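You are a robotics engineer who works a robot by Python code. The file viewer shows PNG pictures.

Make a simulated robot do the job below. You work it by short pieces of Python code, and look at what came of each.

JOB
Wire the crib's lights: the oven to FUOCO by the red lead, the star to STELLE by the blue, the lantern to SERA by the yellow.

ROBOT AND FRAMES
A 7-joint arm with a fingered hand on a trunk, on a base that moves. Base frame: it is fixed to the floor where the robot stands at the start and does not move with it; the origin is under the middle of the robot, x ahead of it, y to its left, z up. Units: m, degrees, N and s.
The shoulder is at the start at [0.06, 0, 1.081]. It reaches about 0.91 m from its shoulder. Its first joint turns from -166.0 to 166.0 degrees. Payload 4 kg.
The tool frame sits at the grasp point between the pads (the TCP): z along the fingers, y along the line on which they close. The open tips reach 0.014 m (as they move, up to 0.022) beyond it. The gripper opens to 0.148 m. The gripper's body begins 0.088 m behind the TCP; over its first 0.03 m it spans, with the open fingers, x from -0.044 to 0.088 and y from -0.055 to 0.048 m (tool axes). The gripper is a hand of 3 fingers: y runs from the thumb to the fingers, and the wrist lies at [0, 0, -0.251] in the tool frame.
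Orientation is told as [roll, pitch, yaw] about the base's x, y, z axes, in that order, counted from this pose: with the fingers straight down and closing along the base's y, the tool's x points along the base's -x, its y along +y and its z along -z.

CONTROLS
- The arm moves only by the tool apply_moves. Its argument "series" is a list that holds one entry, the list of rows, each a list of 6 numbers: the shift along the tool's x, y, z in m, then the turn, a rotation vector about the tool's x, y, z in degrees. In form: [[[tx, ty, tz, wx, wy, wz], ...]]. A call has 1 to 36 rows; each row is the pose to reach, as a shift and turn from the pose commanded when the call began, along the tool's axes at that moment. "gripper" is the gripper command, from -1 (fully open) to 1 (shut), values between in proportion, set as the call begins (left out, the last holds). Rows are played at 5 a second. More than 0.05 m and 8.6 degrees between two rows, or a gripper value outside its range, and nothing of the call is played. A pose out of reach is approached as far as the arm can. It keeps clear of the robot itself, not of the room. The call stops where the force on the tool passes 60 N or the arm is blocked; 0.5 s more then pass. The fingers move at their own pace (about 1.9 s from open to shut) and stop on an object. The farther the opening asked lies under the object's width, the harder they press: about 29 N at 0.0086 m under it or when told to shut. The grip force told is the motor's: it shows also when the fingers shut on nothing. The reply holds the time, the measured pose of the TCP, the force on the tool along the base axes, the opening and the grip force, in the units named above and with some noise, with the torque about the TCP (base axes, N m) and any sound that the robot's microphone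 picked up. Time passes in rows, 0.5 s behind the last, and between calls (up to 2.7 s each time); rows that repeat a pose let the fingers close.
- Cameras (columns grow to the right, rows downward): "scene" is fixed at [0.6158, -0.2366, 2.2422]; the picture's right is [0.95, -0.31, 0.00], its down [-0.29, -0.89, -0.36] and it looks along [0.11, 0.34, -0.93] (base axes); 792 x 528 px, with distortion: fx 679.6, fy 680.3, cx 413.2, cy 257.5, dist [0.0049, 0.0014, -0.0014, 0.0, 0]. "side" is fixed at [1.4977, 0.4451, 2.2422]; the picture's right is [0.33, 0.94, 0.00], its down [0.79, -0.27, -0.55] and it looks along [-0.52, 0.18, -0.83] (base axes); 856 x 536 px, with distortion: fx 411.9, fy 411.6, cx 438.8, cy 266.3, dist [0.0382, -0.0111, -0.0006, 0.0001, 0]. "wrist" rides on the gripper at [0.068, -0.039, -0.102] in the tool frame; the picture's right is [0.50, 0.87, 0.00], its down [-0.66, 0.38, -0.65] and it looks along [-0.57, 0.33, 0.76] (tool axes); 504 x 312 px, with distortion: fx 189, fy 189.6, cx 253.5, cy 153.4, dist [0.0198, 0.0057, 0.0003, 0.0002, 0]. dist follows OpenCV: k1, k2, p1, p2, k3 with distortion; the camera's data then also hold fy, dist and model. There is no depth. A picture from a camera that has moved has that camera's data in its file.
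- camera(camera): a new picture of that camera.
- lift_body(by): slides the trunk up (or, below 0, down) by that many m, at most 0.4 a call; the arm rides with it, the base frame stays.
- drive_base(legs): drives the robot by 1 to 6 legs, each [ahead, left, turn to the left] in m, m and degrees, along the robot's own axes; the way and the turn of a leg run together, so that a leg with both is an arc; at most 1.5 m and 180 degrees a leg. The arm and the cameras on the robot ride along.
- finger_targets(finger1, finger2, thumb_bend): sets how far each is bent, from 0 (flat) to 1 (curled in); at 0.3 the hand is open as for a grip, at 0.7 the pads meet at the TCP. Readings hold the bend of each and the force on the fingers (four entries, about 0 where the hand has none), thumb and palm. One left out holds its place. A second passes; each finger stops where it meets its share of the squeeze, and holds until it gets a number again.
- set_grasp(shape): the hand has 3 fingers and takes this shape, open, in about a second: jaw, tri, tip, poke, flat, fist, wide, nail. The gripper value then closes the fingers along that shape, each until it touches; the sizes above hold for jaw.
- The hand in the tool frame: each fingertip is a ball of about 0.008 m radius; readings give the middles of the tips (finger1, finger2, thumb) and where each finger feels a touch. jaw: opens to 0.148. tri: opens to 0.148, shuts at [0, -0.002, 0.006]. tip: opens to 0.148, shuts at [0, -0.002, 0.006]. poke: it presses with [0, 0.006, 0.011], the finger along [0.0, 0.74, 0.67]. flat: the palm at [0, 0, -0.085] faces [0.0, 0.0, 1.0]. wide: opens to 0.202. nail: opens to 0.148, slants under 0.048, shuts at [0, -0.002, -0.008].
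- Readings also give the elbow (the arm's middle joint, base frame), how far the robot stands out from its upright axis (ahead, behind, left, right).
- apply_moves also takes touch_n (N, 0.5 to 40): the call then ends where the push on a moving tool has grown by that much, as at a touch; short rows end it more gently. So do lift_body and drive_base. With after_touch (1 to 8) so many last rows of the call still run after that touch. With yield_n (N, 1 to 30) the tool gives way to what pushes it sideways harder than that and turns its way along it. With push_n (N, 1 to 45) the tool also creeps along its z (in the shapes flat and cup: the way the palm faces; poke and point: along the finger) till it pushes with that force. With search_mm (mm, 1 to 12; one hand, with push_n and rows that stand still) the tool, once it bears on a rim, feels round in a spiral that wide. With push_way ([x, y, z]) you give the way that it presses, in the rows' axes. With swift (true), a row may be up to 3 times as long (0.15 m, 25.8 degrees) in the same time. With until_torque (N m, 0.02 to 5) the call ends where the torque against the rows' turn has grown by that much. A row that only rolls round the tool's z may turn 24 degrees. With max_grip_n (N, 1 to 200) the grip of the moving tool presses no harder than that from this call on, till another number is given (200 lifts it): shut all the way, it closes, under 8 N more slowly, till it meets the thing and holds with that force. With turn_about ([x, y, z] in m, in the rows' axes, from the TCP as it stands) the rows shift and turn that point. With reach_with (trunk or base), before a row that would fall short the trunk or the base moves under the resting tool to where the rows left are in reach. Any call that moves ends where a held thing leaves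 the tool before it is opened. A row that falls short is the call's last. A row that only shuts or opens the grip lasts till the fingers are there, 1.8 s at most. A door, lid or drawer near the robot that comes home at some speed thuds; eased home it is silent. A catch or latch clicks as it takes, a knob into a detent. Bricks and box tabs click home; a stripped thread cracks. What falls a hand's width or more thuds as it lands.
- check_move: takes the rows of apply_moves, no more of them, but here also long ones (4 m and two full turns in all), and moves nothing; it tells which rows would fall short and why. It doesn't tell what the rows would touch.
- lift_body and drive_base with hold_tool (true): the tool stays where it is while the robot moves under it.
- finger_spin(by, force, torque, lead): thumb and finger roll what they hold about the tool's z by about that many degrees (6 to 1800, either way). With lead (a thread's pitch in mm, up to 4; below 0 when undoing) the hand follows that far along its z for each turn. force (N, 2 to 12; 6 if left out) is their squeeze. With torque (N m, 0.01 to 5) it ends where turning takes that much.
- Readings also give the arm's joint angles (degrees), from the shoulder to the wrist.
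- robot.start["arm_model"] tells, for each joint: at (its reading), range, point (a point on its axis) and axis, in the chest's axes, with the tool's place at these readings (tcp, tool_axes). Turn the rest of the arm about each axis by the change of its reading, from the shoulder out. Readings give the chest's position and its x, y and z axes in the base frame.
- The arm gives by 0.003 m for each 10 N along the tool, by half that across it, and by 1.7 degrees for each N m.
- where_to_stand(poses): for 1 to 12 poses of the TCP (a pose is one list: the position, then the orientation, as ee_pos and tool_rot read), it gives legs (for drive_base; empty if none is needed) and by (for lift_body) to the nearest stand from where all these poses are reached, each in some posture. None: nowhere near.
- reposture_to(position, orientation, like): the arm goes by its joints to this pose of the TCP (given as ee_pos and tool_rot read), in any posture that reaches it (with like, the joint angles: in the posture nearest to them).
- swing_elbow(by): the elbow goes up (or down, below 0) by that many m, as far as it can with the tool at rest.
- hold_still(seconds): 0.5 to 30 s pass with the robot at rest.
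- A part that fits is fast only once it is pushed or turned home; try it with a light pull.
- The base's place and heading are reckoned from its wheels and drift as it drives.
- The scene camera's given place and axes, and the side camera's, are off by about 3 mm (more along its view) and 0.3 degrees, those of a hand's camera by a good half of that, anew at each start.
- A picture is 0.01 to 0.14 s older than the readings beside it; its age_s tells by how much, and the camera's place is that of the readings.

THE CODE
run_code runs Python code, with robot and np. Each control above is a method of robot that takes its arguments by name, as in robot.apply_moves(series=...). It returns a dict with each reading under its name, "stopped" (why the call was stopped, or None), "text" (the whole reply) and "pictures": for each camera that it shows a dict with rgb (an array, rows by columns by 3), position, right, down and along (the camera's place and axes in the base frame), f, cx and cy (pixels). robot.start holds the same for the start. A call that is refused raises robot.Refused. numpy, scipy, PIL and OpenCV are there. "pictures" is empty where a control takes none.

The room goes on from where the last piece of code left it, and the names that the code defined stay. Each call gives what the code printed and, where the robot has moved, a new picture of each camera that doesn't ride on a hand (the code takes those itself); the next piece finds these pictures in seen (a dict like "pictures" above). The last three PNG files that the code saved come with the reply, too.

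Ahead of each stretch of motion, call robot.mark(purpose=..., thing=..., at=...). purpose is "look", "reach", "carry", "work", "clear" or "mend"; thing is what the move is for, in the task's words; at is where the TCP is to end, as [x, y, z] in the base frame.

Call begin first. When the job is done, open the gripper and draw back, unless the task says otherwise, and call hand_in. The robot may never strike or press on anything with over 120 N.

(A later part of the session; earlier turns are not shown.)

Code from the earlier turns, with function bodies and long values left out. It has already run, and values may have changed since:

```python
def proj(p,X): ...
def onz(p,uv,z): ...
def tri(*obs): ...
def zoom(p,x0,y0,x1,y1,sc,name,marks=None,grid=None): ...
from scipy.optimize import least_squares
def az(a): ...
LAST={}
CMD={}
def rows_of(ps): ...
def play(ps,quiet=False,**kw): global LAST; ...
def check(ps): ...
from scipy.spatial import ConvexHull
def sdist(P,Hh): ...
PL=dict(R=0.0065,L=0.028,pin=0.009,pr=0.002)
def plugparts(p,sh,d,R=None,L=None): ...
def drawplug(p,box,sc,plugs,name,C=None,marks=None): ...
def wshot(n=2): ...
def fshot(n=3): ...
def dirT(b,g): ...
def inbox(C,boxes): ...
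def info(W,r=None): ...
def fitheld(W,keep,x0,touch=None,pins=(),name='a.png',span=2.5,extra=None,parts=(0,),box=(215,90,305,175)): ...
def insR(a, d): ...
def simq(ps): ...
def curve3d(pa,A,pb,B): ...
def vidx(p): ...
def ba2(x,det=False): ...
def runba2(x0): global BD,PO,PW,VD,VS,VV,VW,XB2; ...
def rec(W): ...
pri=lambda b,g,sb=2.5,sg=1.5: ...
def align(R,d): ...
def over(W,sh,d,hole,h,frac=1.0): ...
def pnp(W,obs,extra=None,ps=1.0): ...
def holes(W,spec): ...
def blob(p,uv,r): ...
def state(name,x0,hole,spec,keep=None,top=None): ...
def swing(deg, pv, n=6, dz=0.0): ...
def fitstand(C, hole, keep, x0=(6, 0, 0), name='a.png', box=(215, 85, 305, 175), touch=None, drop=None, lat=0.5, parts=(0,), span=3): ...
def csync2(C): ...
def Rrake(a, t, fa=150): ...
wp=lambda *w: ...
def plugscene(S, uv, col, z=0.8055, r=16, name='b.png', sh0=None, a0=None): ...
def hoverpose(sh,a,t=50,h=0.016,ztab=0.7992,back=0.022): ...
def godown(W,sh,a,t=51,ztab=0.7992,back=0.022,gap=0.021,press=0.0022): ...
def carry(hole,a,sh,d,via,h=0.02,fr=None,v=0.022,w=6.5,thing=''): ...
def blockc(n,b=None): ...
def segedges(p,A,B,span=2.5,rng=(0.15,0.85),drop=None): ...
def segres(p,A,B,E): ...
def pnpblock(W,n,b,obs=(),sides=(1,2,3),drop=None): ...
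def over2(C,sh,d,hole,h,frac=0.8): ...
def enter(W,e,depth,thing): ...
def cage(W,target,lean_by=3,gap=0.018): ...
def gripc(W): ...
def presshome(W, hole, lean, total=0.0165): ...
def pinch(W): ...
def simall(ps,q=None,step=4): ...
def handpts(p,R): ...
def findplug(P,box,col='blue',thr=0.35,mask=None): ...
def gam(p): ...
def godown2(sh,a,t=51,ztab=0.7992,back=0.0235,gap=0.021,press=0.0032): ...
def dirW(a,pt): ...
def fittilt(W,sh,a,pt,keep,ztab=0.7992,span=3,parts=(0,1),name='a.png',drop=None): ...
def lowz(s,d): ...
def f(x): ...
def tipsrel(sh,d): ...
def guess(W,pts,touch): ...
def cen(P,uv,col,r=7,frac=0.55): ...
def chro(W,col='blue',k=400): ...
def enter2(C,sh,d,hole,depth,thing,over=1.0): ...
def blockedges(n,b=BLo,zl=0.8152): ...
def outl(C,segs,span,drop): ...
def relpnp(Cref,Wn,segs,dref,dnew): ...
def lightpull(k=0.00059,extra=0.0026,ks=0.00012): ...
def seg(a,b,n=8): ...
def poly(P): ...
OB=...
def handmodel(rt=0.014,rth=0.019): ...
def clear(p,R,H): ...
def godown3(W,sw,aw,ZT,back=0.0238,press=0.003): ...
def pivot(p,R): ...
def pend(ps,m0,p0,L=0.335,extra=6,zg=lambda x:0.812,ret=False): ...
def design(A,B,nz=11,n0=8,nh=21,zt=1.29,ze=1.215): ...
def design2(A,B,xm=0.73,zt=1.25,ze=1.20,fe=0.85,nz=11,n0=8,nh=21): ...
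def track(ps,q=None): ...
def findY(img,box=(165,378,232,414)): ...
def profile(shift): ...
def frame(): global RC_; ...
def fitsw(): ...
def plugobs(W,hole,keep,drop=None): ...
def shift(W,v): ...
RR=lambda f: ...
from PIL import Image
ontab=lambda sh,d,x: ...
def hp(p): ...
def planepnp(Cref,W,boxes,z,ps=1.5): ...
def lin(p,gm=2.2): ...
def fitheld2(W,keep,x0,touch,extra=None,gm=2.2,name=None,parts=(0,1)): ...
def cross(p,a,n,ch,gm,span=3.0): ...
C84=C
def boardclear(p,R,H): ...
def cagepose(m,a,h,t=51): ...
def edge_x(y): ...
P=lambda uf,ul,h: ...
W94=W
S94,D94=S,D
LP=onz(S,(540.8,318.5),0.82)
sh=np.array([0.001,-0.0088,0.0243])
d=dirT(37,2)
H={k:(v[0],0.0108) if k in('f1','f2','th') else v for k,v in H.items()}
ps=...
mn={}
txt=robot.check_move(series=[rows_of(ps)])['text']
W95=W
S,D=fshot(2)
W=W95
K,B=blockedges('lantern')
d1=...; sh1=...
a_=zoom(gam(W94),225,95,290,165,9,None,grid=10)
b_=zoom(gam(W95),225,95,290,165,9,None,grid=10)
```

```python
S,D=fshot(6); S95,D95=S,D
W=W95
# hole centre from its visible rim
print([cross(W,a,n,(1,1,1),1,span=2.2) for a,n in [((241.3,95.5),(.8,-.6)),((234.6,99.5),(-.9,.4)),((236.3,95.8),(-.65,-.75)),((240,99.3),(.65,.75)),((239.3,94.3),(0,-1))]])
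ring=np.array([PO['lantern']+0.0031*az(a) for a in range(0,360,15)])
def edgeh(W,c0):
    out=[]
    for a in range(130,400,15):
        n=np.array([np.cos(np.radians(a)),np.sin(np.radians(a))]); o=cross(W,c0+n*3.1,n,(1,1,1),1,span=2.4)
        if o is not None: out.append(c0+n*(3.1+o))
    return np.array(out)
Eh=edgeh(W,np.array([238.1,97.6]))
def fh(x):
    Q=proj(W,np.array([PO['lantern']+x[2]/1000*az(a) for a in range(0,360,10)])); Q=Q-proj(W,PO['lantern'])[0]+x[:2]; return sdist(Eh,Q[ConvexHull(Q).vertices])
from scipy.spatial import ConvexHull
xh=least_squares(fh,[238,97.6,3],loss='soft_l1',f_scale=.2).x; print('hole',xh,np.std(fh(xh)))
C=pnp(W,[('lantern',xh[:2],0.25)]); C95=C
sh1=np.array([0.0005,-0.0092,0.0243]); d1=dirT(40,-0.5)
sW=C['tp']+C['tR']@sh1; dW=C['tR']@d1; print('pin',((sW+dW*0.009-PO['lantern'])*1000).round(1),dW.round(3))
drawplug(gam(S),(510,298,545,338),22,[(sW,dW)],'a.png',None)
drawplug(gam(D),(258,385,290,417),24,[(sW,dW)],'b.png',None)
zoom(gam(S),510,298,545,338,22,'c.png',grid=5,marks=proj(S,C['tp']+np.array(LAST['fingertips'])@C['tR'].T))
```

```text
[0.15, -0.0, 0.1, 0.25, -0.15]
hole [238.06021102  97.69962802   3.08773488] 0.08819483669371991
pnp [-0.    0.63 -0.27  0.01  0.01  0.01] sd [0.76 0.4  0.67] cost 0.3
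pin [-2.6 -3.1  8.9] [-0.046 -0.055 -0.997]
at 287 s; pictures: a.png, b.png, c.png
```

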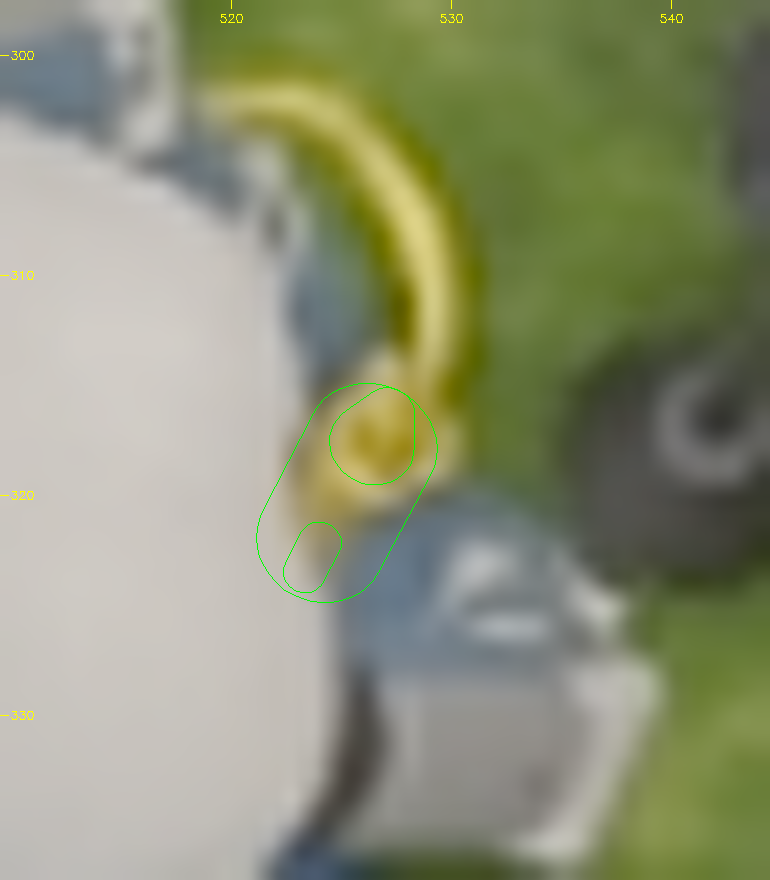

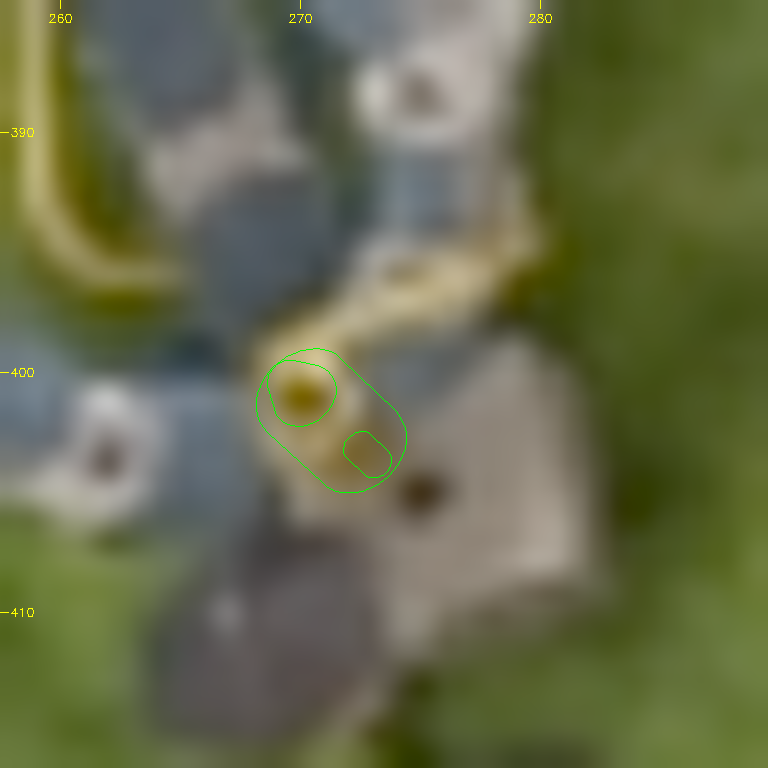

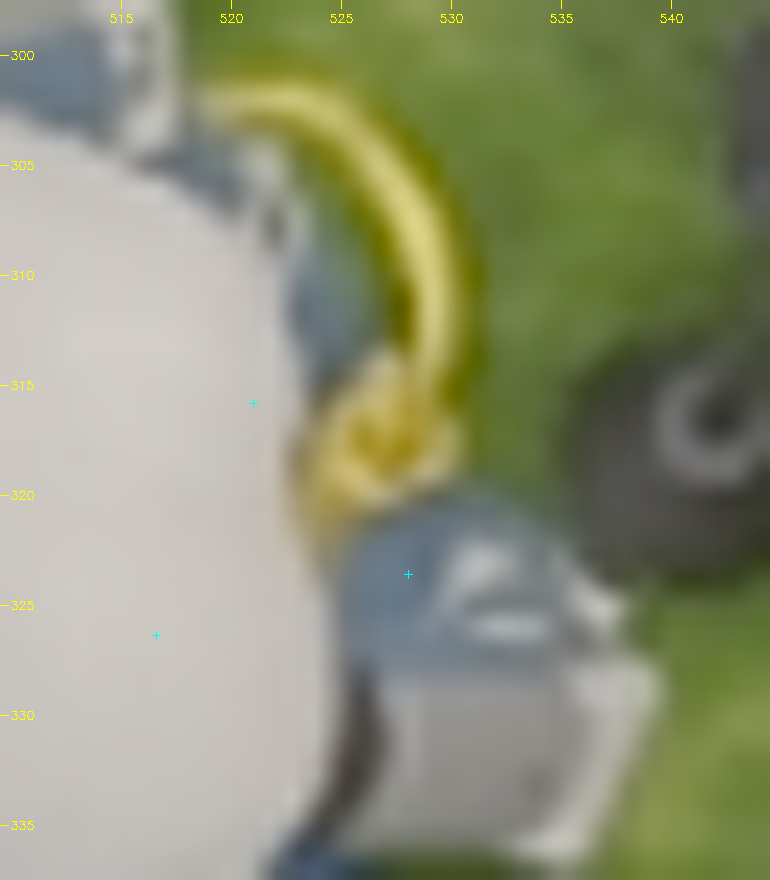

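```python
sh=np.array([0.0003,-0.00905,0.0247]); d=dirT(39.5,-0.5)
print('pin now',((C95['tp']+C95['tR']@(sh+d*PL['pin'])-PO['lantern'])*1000).round(1))
r=enter2(C95,sh,d,'lantern',0.0056,'yellow plug into the lantern socket')
W=wshot(5); info(W); W96=W
zoom(gam(W),190,60,320,180,8,'b.png',grid=10,marks=proj(W,PO['lantern']))
```

```text
pin now [-2.1 -3.2  8.6]
stopped: None | clock: 289.5 | ee_pos: [0.9575, 0.0612, 0.8684] | tool_rot: [41.0, 0.4, -77.2] | wrist_force: [-1.2, 0.4, 5.4] | moment: [0.0, -0.05, 0.05] | finger_gap: 0.0099 | finger_force: 8.3 | bend: [0.69, 0.68, 0.63] | finger forces: [8.8, 8.5, 0.0, 0.1, 0.0, 0.0] | fingertips: [[0.0094, 0.0026, 0.0057], [-0.0108, 0.0042, 0.0064], [-0.0005, -0.0212, 0.0057]] | joint angles: [29.3, 49.2, 25.1, 94.9, 30.0, 2.9, -60.5]
  + mean force [-0.44, 0.36, 5.4]
  + touch [[0.0052, 0.0033, 0.0064], [-0.0063, 0.0059, 0.0064], None]
  + joints allow a turn about the tool's z of [270.0, -210.0]
cam tool [0.9575 0.0608 0.8671] [ 40.99   0.5  -77.18] tips [[0.9609, 0.0712, 0.8646], [0.967, 0.0519, 0.8649], [0.9456, 0.0577, 0.8489]]
touch world [[0.9628, 0.0673, 0.8645], [0.9673, 0.0565, 0.8661], None]
at 290 s; pictures: scene, side, b.png
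```

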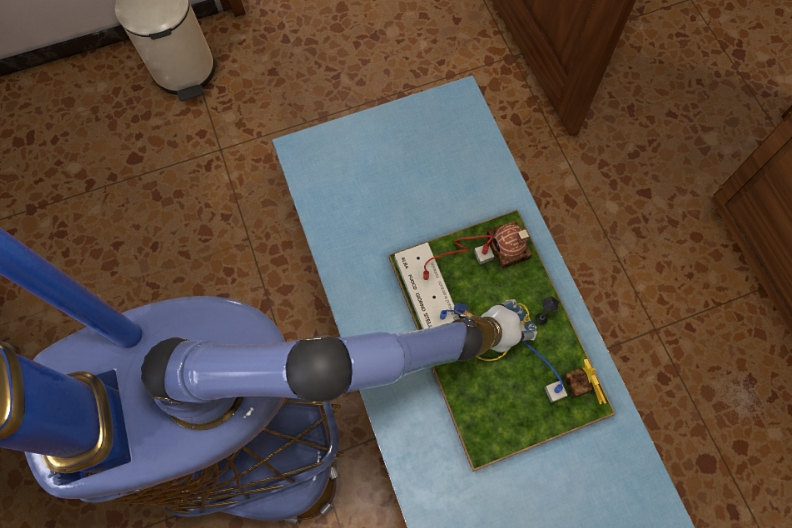

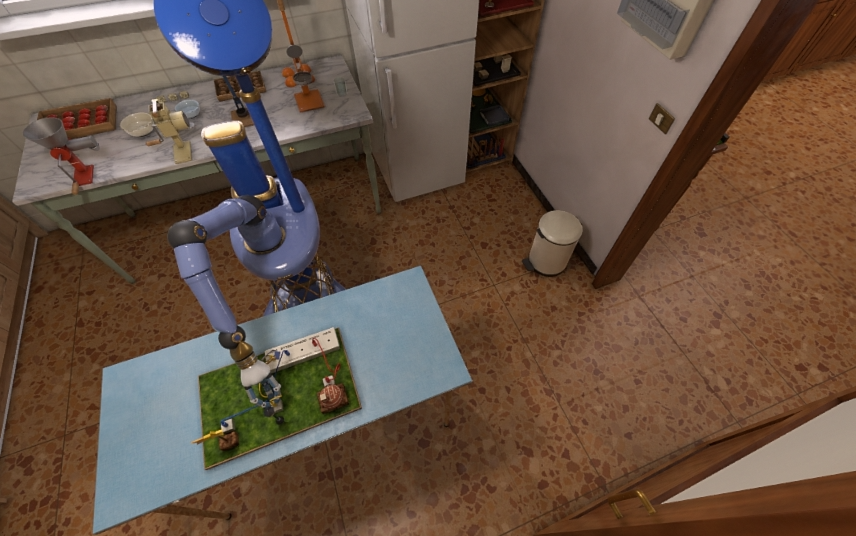

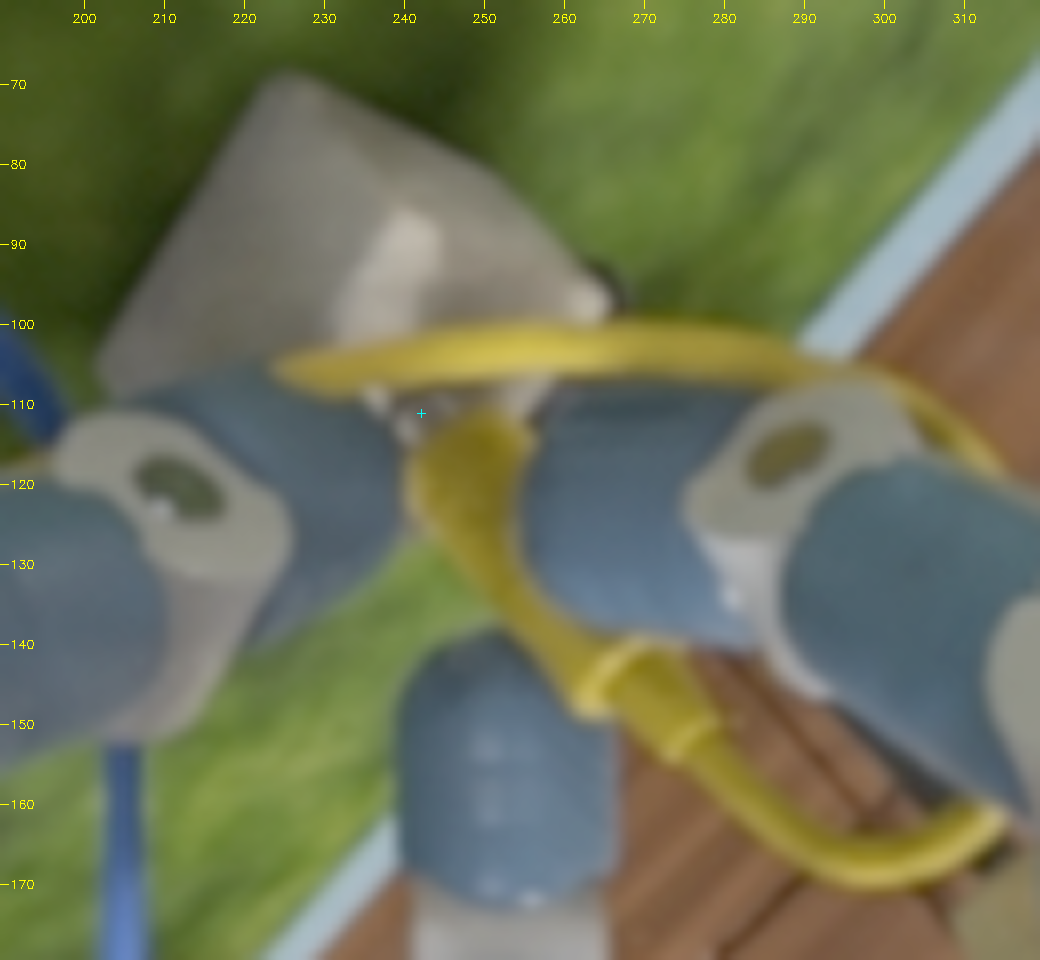

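```python
BLl=np.array([-0.0165,0.0165,-0.0165,0.0165]); K,B=blockedges('lantern',BLl)
segs=[(B[0],B[3]),(B[3],B[2]),(B[2],K[2])]
C,E,E0=relpnp(C95,W96,segs,[(195,99,300,140)],[(195,100,300,140)]); C96=C
tc=np.array(LAST['touch'][:2]); tp_=np.array(LAST['fingertips'][:2])
print('pinch',((C['tp']+C['tR']@tc.mean(0)-PO['lantern'])*1000).round(1),'tips',((C['tp']+C['tR']@tp_.mean(0)-PO['lantern'])*1000).round(1))
s2,d2,x=fitheld(W96,[(240,120,262,152),(246,110,257,116),(262,142,284,160)],np.r_[0.3,-8,24.5,39.5,-0.5],LAST['touch'],extra=pri(39.5,-0.5,2,1.5),parts=(0,1))
print('pin tip',((C['tp']+C['tR']@(s2+d2*PL['pin'])-PO['lantern'])*1000).round(1),'axis',(C['tR']@d2).round(3),'hole px',proj(C,PO['lantern']))
zoom(gam(W96),195,60,275,130,12,'b.png',marks=np.vstack([E,proj(C,PO['lantern'])]),grid=10)
```

```text
offsets [-0.4  0.1  0. ] [21, 16, 10]
pnp [ 0.34 -0.21  0.13 -0.01 -0.01 -0.  ] sd [0.67 0.3  0.69] cost 1.3
pnp [ 0.38 -0.22  0.1  -0.01 -0.01 -0.01] sd [0.67 0.3  0.69] cost 1.4
pnp [ 0.39 -0.22  0.09 -0.01 -0.01 -0.01] sd [0.67 0.3  0.69] cost 1.3
pinch [-2.4 -1.5 28.3] tips [-3.5 -1.9 27.8]
held [-0.1 -7.6 24.5 40.  -1.5] sd [0.6 0.4 1.  1.6 1. ] cost 12.8 n 71 touch from shoulder [21.0, 22.4] pin tip [ -0.4 -13.4  31.4]
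pin tip [ 0.2 -0.4 -2.3] axis [ 0.02  -0.013 -1.   ] hole px [[242.06011739 110.75796758]]
at 290 s; pictures: a.png, b.png
```

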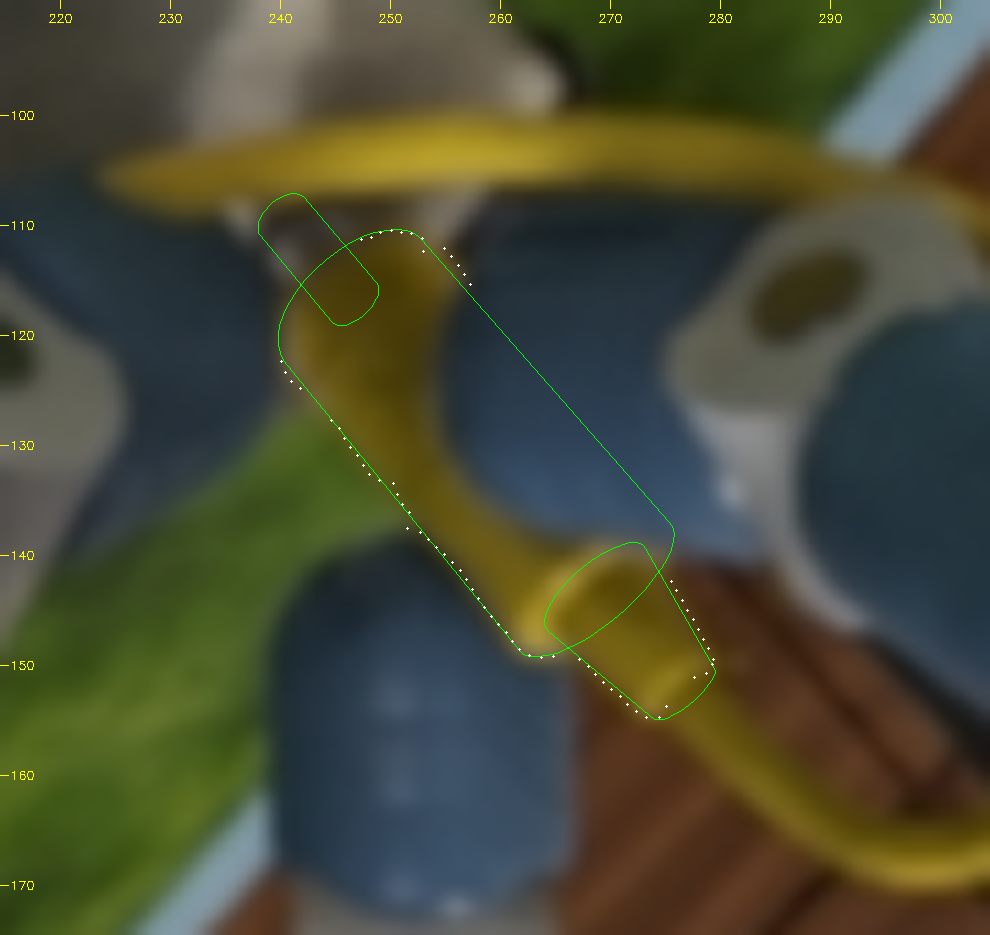

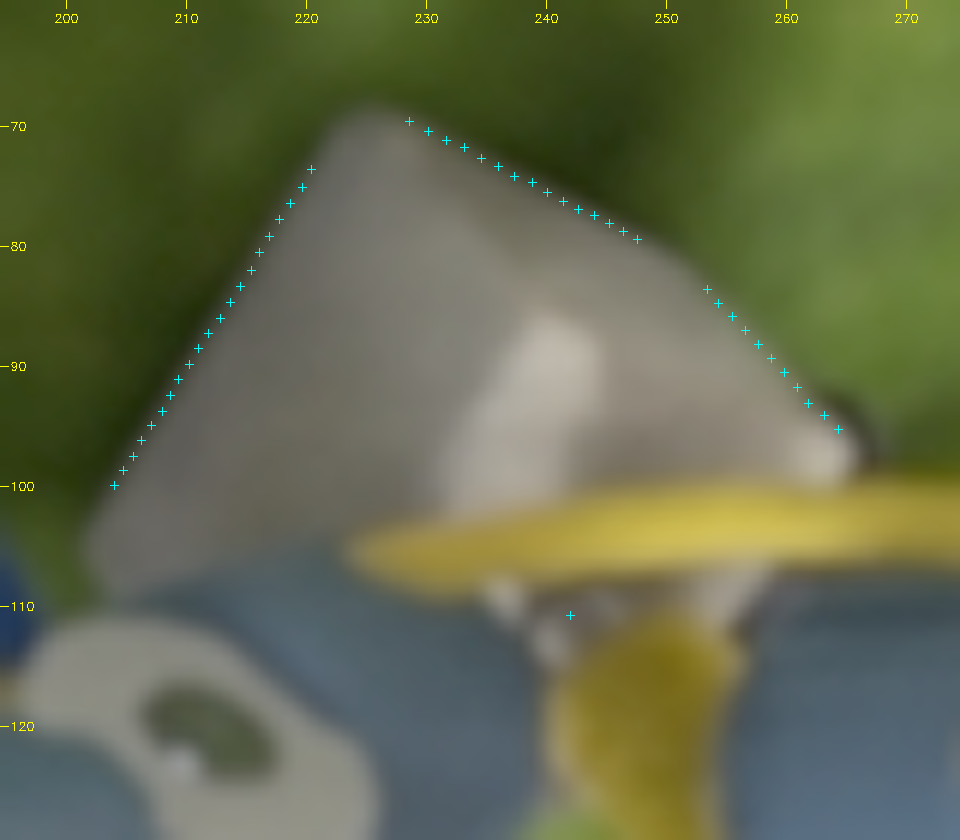

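```python
pv=(tc.mean(0)+tp_.mean(0))/2; pv[0]=0
csync2(C96); ps=swing(27,pv,8,0.0016)
Hc={k:(v[0],0.0108) if k in('f1','f2','th') else v for k,v in handmodel(0.0175,0.019).items()}
tgt=PO['lantern']+az(13)*0.002+[0,0,0.0245]; Rf=ps[-1][1]; pc=tgt-Rf@np.array([0,0,0.006])
c1=clear(*ps[-1],H); c2=clear(pc,Rf,Hc); c3=clear(pc-[0,0,0.009],Rf,Hc)
print([(c['post'],c['head']) for c in (c1,c2,c3)]); txt=robot.check_move(series=[rows_of(ps)])['text']; print(txt)
assert min(int(c[k].split()[1]) for c in (c1,c2,c3) for k in('post','head'))>=5 and 'every row is in reach' in txt
robot.mark(purpose='work',thing='yellow plug into the lantern socket',at=[float(v) for v in ps[-1][0]])
r=play(ps)
W=wshot(5); info(W); W97=W
zoom(gam(W),180,50,340,200,7,'b.png',grid=10,marks=proj(W,PO['lantern']))
```

```text
[('f2 28', 'f2 19'), ('f2 20', 'f2 14'), ('f2 19', 'palm 16')]
every row is in reach
fingertips at the last pose, as now bent (base frame): [[0.962, 0.072, 0.861], [0.968, 0.052, 0.861], [0.942, 0.058, 0.856]]
stopped: None | clock: 291.4 | ee_pos: [0.9617, 0.0611, 0.8676] | tool_rot: [14.1, 0.5, -77.0] | wrist_force: [-1.0, 0.1, 2.6] | moment: [0.05, 0.0, 0.02] | finger_gap: 0.0097 | finger_force: 7.0 | bend: [0.69, 0.69, 0.63] | finger forces: [7.2, 5.8, 0.0, 0.0, 0.1, 0.1] | fingertips: [[0.0099, 0.0013, 0.0047], [-0.0103, 0.003, 0.0057], [-0.0005, -0.0212, 0.0057]] | joint angles: [0.6, 56.5, -13.1, 63.7, 21.5, 49.1, -32.1]
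  + touch [[0.0061, 0.0049, 0.0103], [-0.0047, 0.0064, 0.0086], None]
  + joints allow a turn about the tool's z of [220.0, -170.0]
cam tool [0.9603 0.0621 0.8682] [ 14.07   0.6  -76.91] tips [[0.9604, 0.0723, 0.864], [0.9669, 0.0531, 0.8633], [0.9418, 0.0574, 0.8575]]
touch world [[0.966, 0.0698, 0.8594], [0.9695, 0.0595, 0.8613], None]
at 292 s; pictures: scene, side, b.png
```

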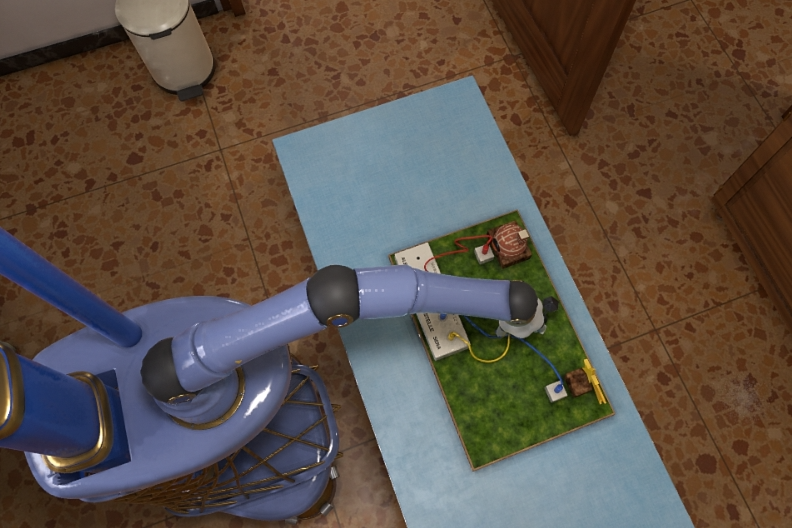

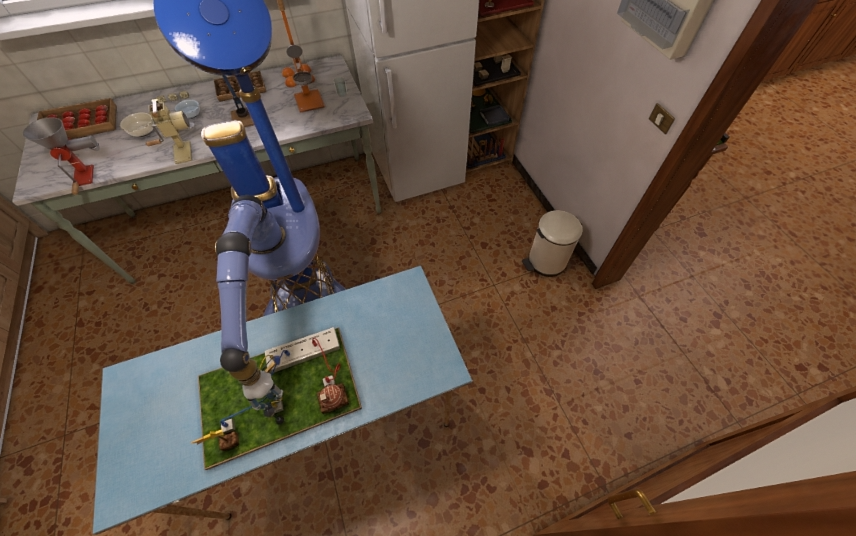

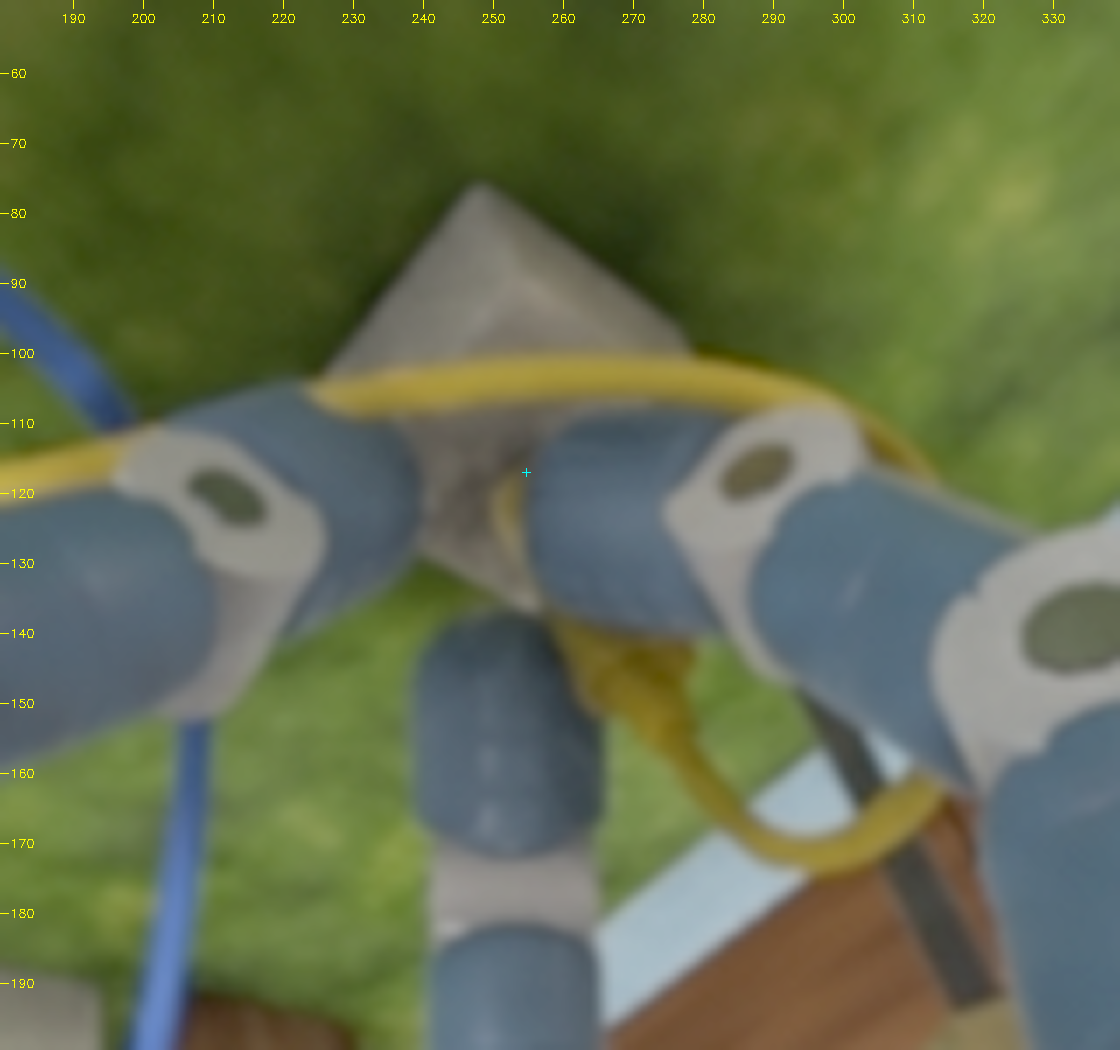

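```python
C,E,E0=relpnp(C95,W97,segs,[(195,99,300,140)],[(195,99,300,140)]); C97=C
s3,d3,x3=fitstand(C,'lantern',[(246,112,254,134),(256,140,284,158)],x0=(6,0,0),touch=LAST['touch'],parts=(0,1))
print('grip point now',((C['tp']+C['tR']@[0,0,0.006]-PO['lantern'])*1000).round(1),'to',((tgt-PO['lantern'])*1000).round(1))
```

```text
offsets [-0.4  0.1  0. ] [21, 16, 10]
pnp [-0.11 -0.89  0.14 -0.02 -0.   -0.02] sd [0.49 0.34 0.9 ] cost 0.9
pnp [-0.1  -0.89  0.15 -0.02 -0.   -0.02] sd [0.49 0.34 0.9 ] cost 0.9
pnp [-0.1  -0.89  0.15 -0.02 -0.   -0.02] sd [0.49 0.34 0.9 ] cost 1.0
standing: gap mm, lean x,y deg, side [ 6.4 -2.2  2.9  0.3 -0.2] sd [0.9 1.1 0.8 0.4 0.3] cost 8.4 32
 touch over shoulder [16.4, 17.7]
grip point now [-6.2 -1.7 25.4] to [ 1.9  0.4 24.5]
at 292 s; pictures: a.png
```

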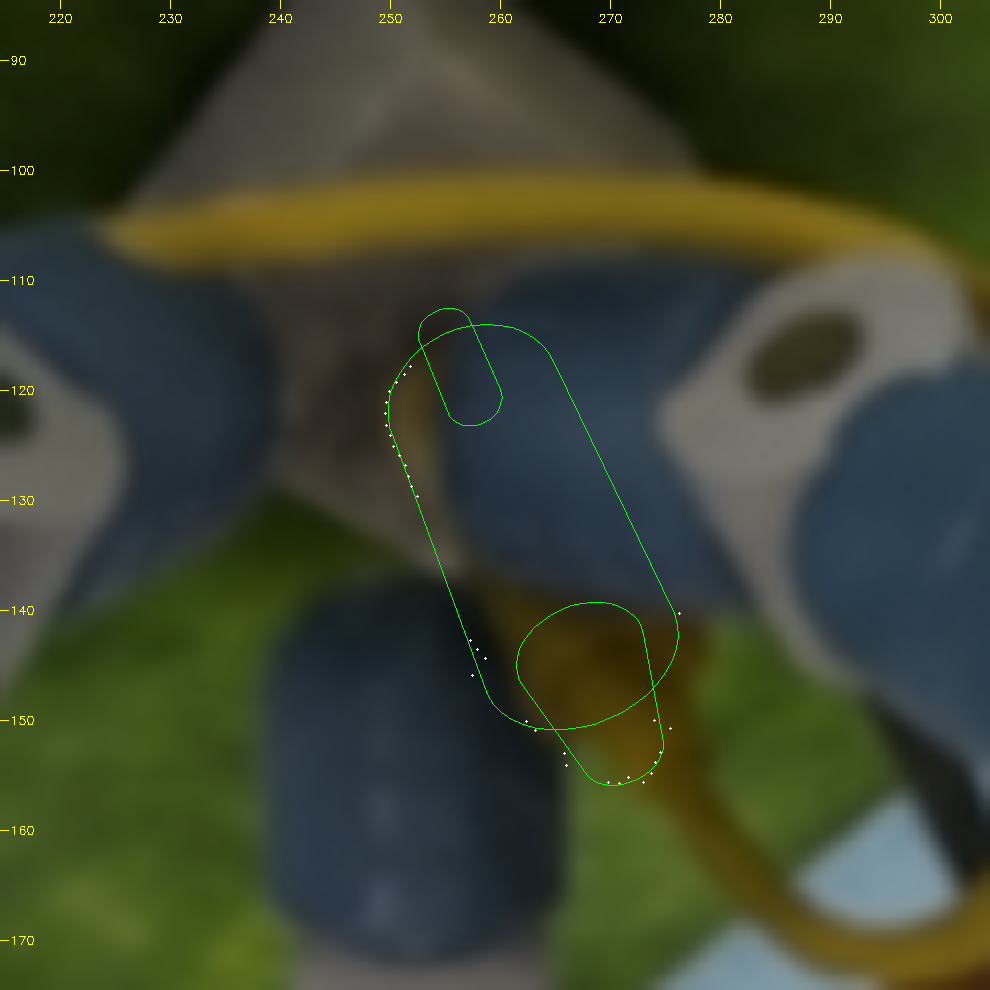

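```python
tgt=PO['lantern']+az(13)*0.002+[0,0.0003,0.0245]
robot.mark(purpose='work',thing='yellow plug into the lantern socket',at=[float(v) for v in tgt])
r=cage(C97,tgt,lean_by=0,gap=0.0195)
W=wshot(5); info(W); W98=W
C,E,E0=relpnp(C95,W98,segs,[(195,99,300,140)],[(195,99,300,140)]); C98=C
s3,d3,x3=fitstand(C,'lantern',[(236,112,262,140),(246,140,284,160)],x0=(6,2,3),parts=(0,1))
for t in LAST['fingertips']:
    v=C['tp']+C['tR']@np.array(t)-s3; e=v-d3*(v@d3); print('over shoulder',round(-v@d3*1000,1),'radial',(e*1000).round(1),round(np.linalg.norm(e)*1000,1))
zoom(gam(W),180,50,340,200,7,'b.png',grid=10,marks=proj(C,PO['lantern']))
```

```text
stopped: None | clock: 293.0 | ee_pos: [0.9697, 0.0638, 0.8661] | tool_rot: [13.5, 0.7, -77.1] | wrist_force: [-0.6, -0.9, -0.1] | moment: [0.02, 0.02, 0.03] | finger_gap: 0.0177 | finger_force: 0.0 | bend: [0.64, 0.63, 0.65] | finger forces: [0.1, 0.1, 0.1, 0.1, 0.0, 0.1] | fingertips: [[0.0157, 0.0104, 0.0073], [-0.0166, 0.01, 0.0077], [0.0001, -0.0207, 0.0077]] | joint angles: [0.5, 58.9, -13.4, 59.3, 21.2, 51.5, -30.8]
  + joints allow a turn about the tool's z of [220.0, -170.0]
cam tool [0.9684 0.0644 0.8649] [ 13.58   0.78 -76.98] tips [[0.9763, 0.0824, 0.8605], [0.9833, 0.0509, 0.8595], [0.9505, 0.0606, 0.8526]]
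offsets [-0.4  0.1  0. ] [21, 16, 10]
pnp [ 0.79 -0.69  0.48 -0.02 -0.03 -0.  ] sd [0.45 0.35 0.91] cost 1.2
pnp [ 2.18 -1.78 -2.99 -0.01 -0.01 -0.09] sd [0.4  0.31 0.8 ] cost 87.2
pnp [ 0.81 -0.69  0.49 -0.02 -0.03 -0.01] sd [0.45 0.35 0.91] cost 1.2
standing: gap mm, lean x,y deg, side [10.  -2.9  9.1 -0.3  1.3] sd [1.4 1.5 0.8 0.5 0.3] cost 18.5 58
over shoulder 15.8 radial [11.  13.1 -1.5] 17.2
over shoulder 9.6 radial [ 17.7 -17.4   3.7] 25.1
over shoulder 5.9 radial [-15.4  -7.2   0.4] 17.0
at 294 s; pictures: scene, side, a.png, b.png
```

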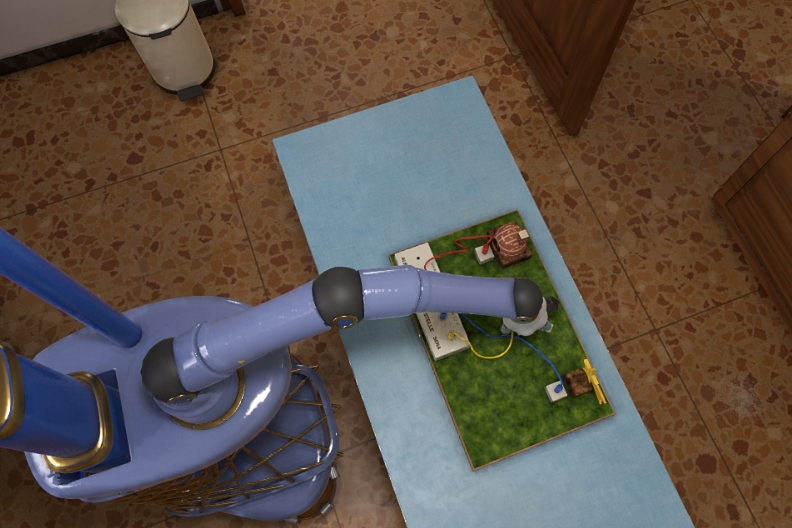

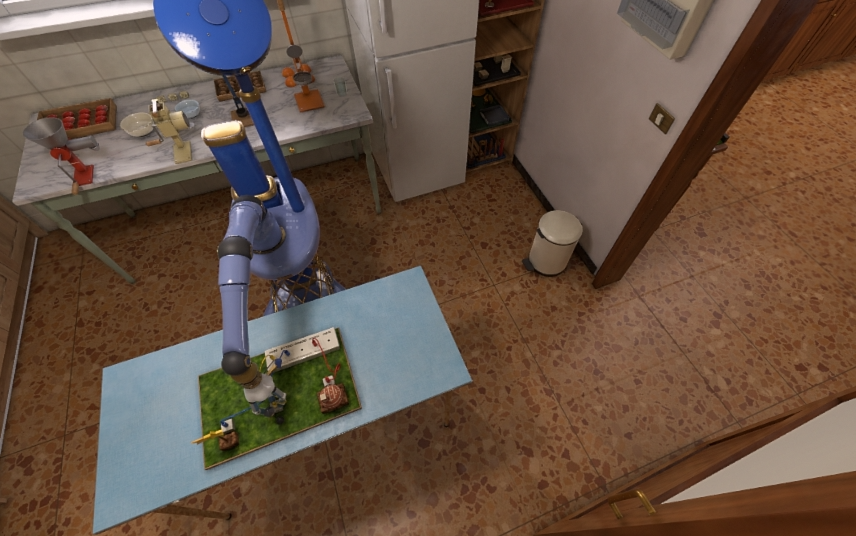

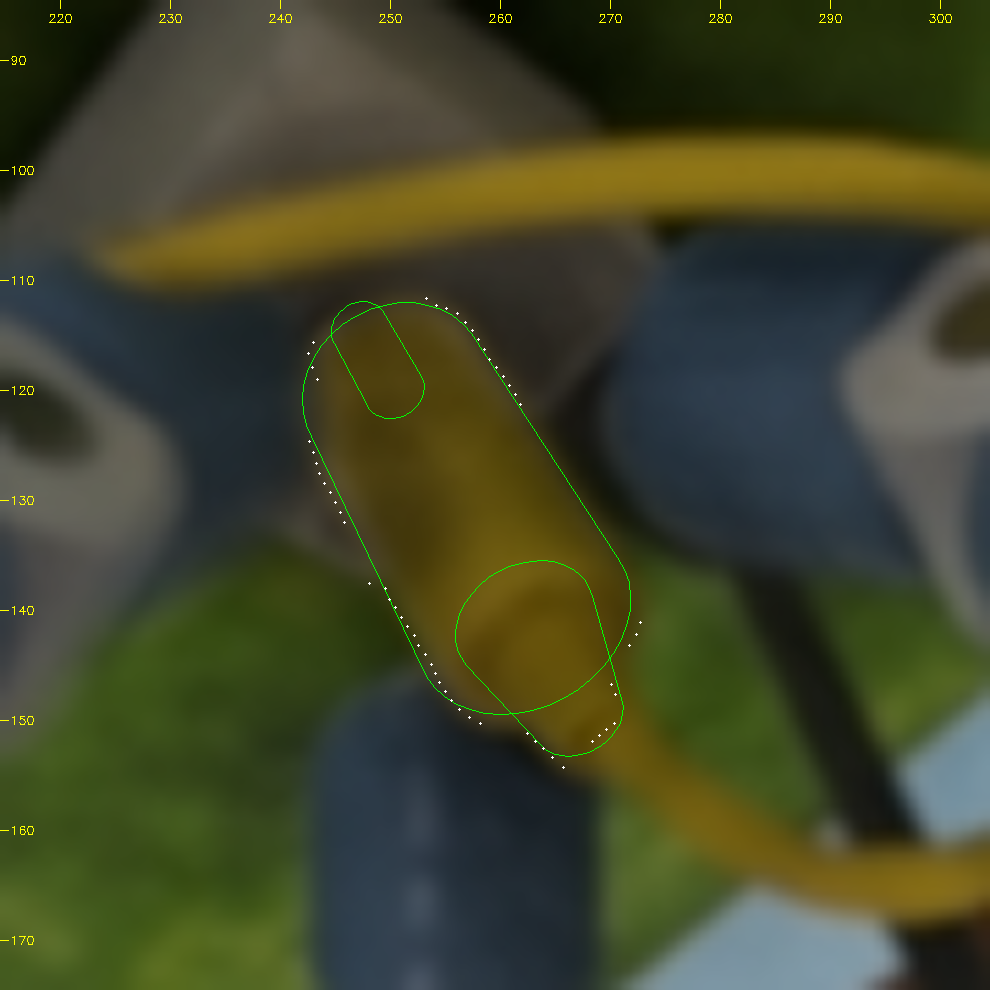

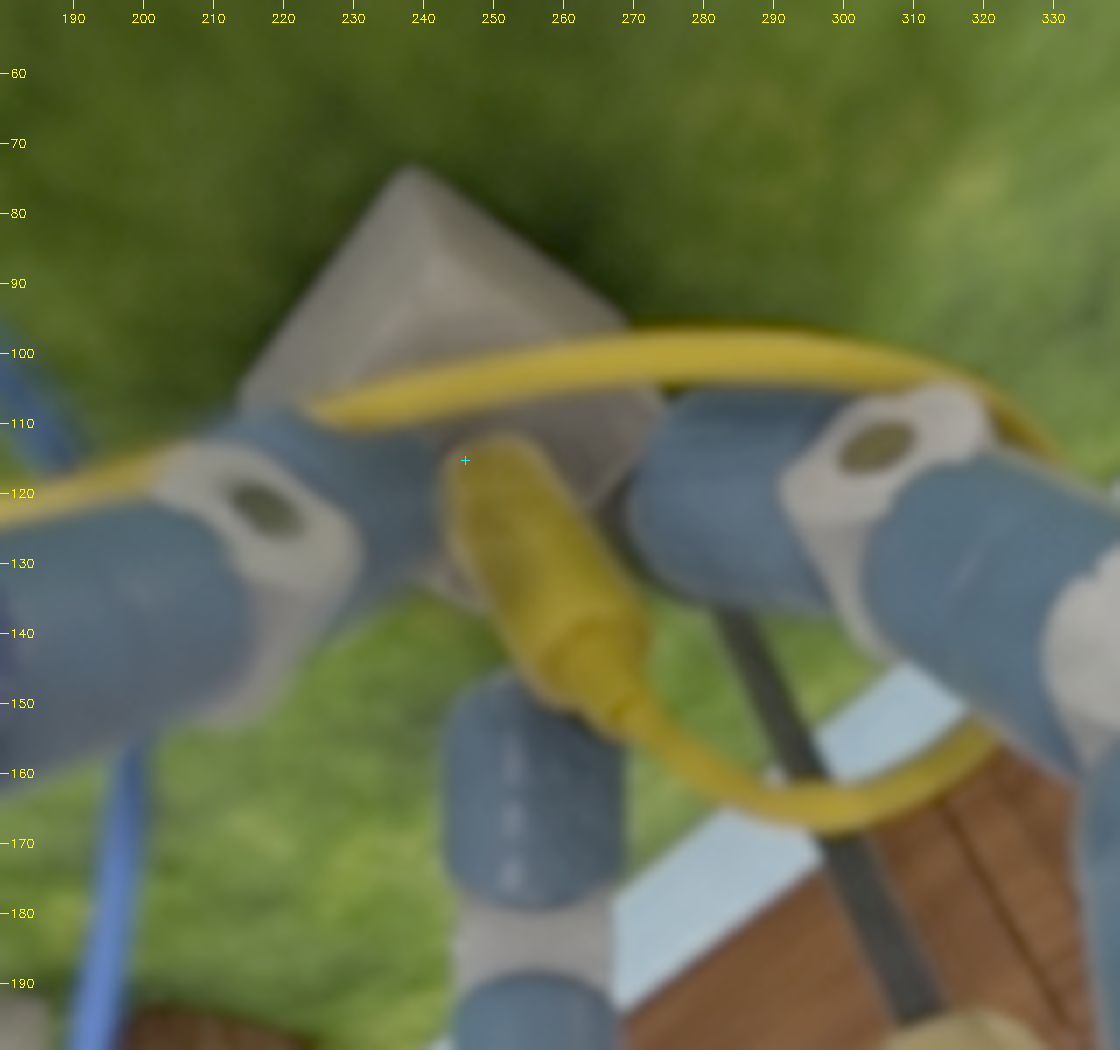

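```python
def edges_rb(p,sh,d,keep,R,L,span=2.2):
    hs=plugparts(p,sh,d,R,L); out=[]; im=p['rgb'].astype(float); ch=(im[...,0]-im[...,2])/(im[...,0]+im[...,2]+20)
    Q=np.vstack([hs[0],hs[0][:1]]); s=np.r_[0,np.cumsum(np.linalg.norm(np.diff(Q,axis=0),axis=1))]; t=np.arange(0,s[-1],1.0)
    at=lambda t:np.column_stack([np.interp(t%s[-1],s,Q[:,0]),np.interp(t%s[-1],s,Q[:,1])]); P=at(t); Tn=at(t+.7)-at(t-.7); N=np.column_stack([Tn[:,1],-Tn[:,0]]); N/=np.linalg.norm(N,axis=1)[:,None]
    ok=(sdist(P,hs[1])>1.5)&np.any([(P[:,0]>=a)&(P[:,0]<=c)&(P[:,1]>=b)&(P[:,1]<=e) for a,b,c,e in keep],0)
    for a,n in zip(P[ok],N[ok]):
        o=cross(p,a,n,(1,0,-1),1,span=span)
        if o is not None: out.append(a+o*n)
    return np.array(out)
def freefit(C,hole,keep,x0,R,L,name=None):
    x=np.array(x0,float)
    def pd(x):
        d=np.array([-np.radians(x[1]),-np.radians(x[2]),-1]); d/=np.linalg.norm(d); return PO[hole]+[x[3]/1000,x[4]/1000,0]-d*x[0]/1000,d
    for it in range(4):
        E=edges_rb(C,*pd(x),keep,R,L)
        r=least_squares(lambda x:np.r_[sdist(E,plugparts(C,*pd(x),R,L)[0])/0.2/np.sqrt(len(E)/12),x[3]/4,x[4]/4,x[1]/20,x[2]/20],x,loss='soft_l1'); x=r.x
    sd=np.sqrt(np.diag(np.linalg.inv(r.jac.T@r.jac))); print(hole,'R',R,'L',L,x.round(1),'sd',sd.round(1),'cost',round(r.cost,1),len(E))
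    if name: drawplug(gam(C),(220,95,290,170),10,[pd(x)],name,E)
    return x
k84=[(249,110,262,150),(240,127,256,160),(262,138,272,156)]; k98=[(247,108,268,128),(241,122,262,156),(266,132,276,150)]
for R_,L_ in [(0.00615,0.0273),(0.0064,0.0273),(0.0064,0.028),(0.0066,0.028)]:
    freefit(C84,'SERA',k84,(6,2,-2,0,0),R_,L_,'a.png'); freefit(C98,'lantern',k98,(8,-2,9,0,1),R_,L_,'b.png')
```

```text
SERA R 0.00615 L 0.0273 [ 5.1  5.7 -5.4  0.4 -0.4] sd [0.7 1.2 1.3 0.4 0.4] cost 2.9 67
lantern R 0.00615 L 0.0273 [6.6 1.6 7.9 1.  0.6] sd [0.7 1.1 0.5 0.4 0.2] cost 2.9 72
SERA R 0.0064 L 0.0273 [ 1.6  8.7 -8.7  2.2 -2.4] sd [0.7 1.4 1.5 0.4 0.4] cost 2.8 68
lantern R 0.0064 L 0.0273 [ 3.5  3.6  7.2  2.9 -0.3] sd [0.6 1.  0.5 0.4 0.2] cost 3.0 74
SERA R 0.0064 L 0.028 [ 1.   6.9 -6.7  2.8 -3.1] sd [0.8 1.4 1.5 0.4 0.4] cost 3.4 70
lantern R 0.0064 L 0.028 [ 3.1  2.7  7.6  3.3 -0.4] sd [0.7 1.  0.5 0.4 0.2] cost 3.0 74
SERA R 0.0066 L 0.028 [-1.6  9.4 -9.4  4.3 -4.8] sd [0.7 1.5 1.6 0.4 0.5] cost 3.5 69
lantern R 0.0066 L 0.028 [ 0.6  4.2  7.1  5.  -1.2] sd [0.7 1.2 0.5 0.5 0.2] cost 3.3 75
at 294 s; pictures: a.png, b.png
```

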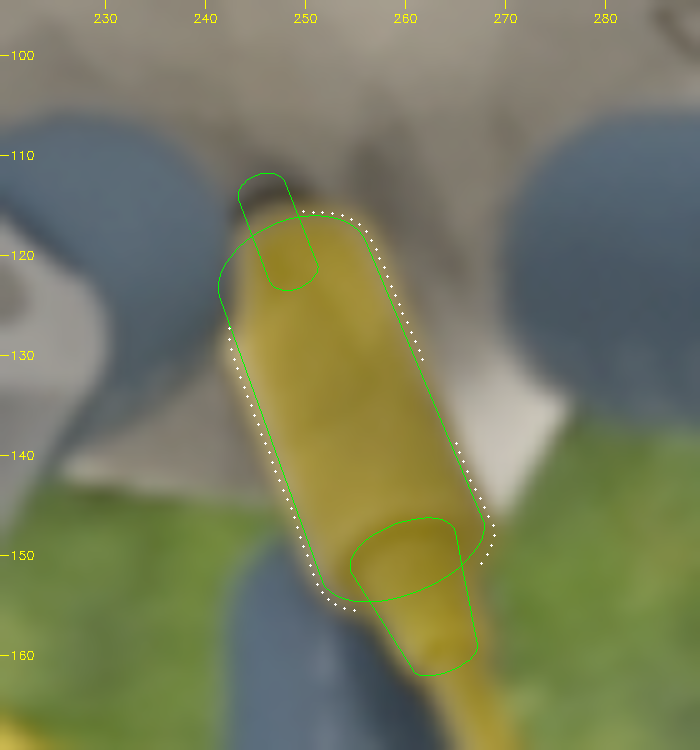

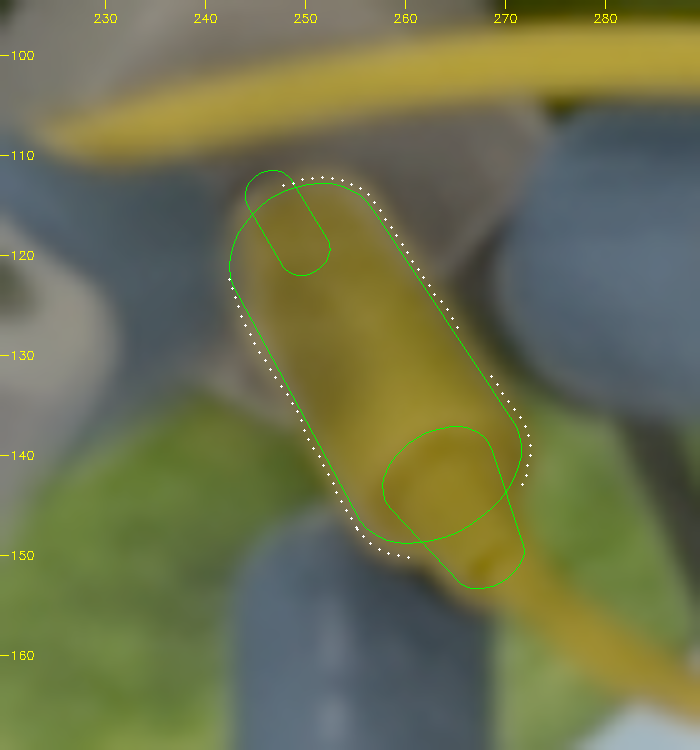

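```python
csync2(C98); print('cage centre',((C98['tp']+C98['tR']@[0,0,0.006]-PO['lantern'])*1000).round(1))
r=play([(CMD['p']+[-0.001,-0.0005,0],CMD['R'])],gripper=1)
W=wshot(5); info(W); W99=W
C,E,E0=relpnp(C95,W99,segs[:2],[(195,99,300,140)],[(195,95,300,140)]); C99=C
print('grip',((gripc(C)-PO['lantern'])*1000).round(1))
s3,d3,x3=fitstand(C,'lantern',[(248,110,260,122),(244,138,278,160)],x0=(6.5,2,2),parts=(0,1))
zoom(gam(W),180,50,340,200,7,'b.png',grid=10,marks=proj(C,PO['lantern']))
```

```text
cage centre [ 2.7  0.9 22.6]
stopped: None | clock: 297.2 | ee_pos: [0.9685, 0.0632, 0.8657] | tool_rot: [13.6, 0.7, -77.1] | wrist_force: [-1.5, -0.8, 1.4] | moment: [0.03, -0.02, -0.01] | finger_gap: 0.0074 | finger_force: 9.5 | bend: [0.66, 0.67, 0.69] | finger forces: [1.4, 1.3, 0.0, 0.1, 2.8, 0.1] | fingertips: [[0.0138, 0.0078, 0.0071], [-0.0116, 0.0062, 0.0076], [0.0003, -0.0118, 0.0065]] | joint angles: [0.6, 58.6, -13.3, 59.9, 21.3, 51.2, -31.0]
  + touch [[0.0071, 0.0053, 0.0043], [-0.0057, 0.0041, 0.0055], [-0.0002, -0.0065, 0.0084]]
  + joints allow a turn about the tool's z of [220.0, -170.0]
cam tool [0.9692 0.0638 0.8647] [ 13.45   0.84 -76.94] tips [[0.9751, 0.0794, 0.8598], [0.9794, 0.0544, 0.8586], [0.9594, 0.062, 0.8556]]
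touch world [[0.9736, 0.0722, 0.8619], [0.9756, 0.0595, 0.8602], [0.9649, 0.0628, 0.855]]
offsets [-0.4  0.1] [21, 16]
pnp [-0.8  -0.63 -0.18 -0.01  0.02 -0.02] sd [0.45 0.35 0.91] cost 1.0
pnp [-0.79 -0.65 -0.17 -0.01  0.02 -0.02] sd [0.45 0.35 0.91] cost 1.0
pnp [-0.8  -0.64 -0.18 -0.01  0.02 -0.02] sd [0.45 0.35 0.91] cost 1.1
grip [ 2.5  1.4 21.8]
standing: gap mm, lean x,y deg, side [ 7.3  2.5  4.2 -0.2  1.2] sd [1.  1.6 0.7 0.5 0.3] cost 9.5 58
at 297 s; pictures: scene, side, a.png, b.png
```

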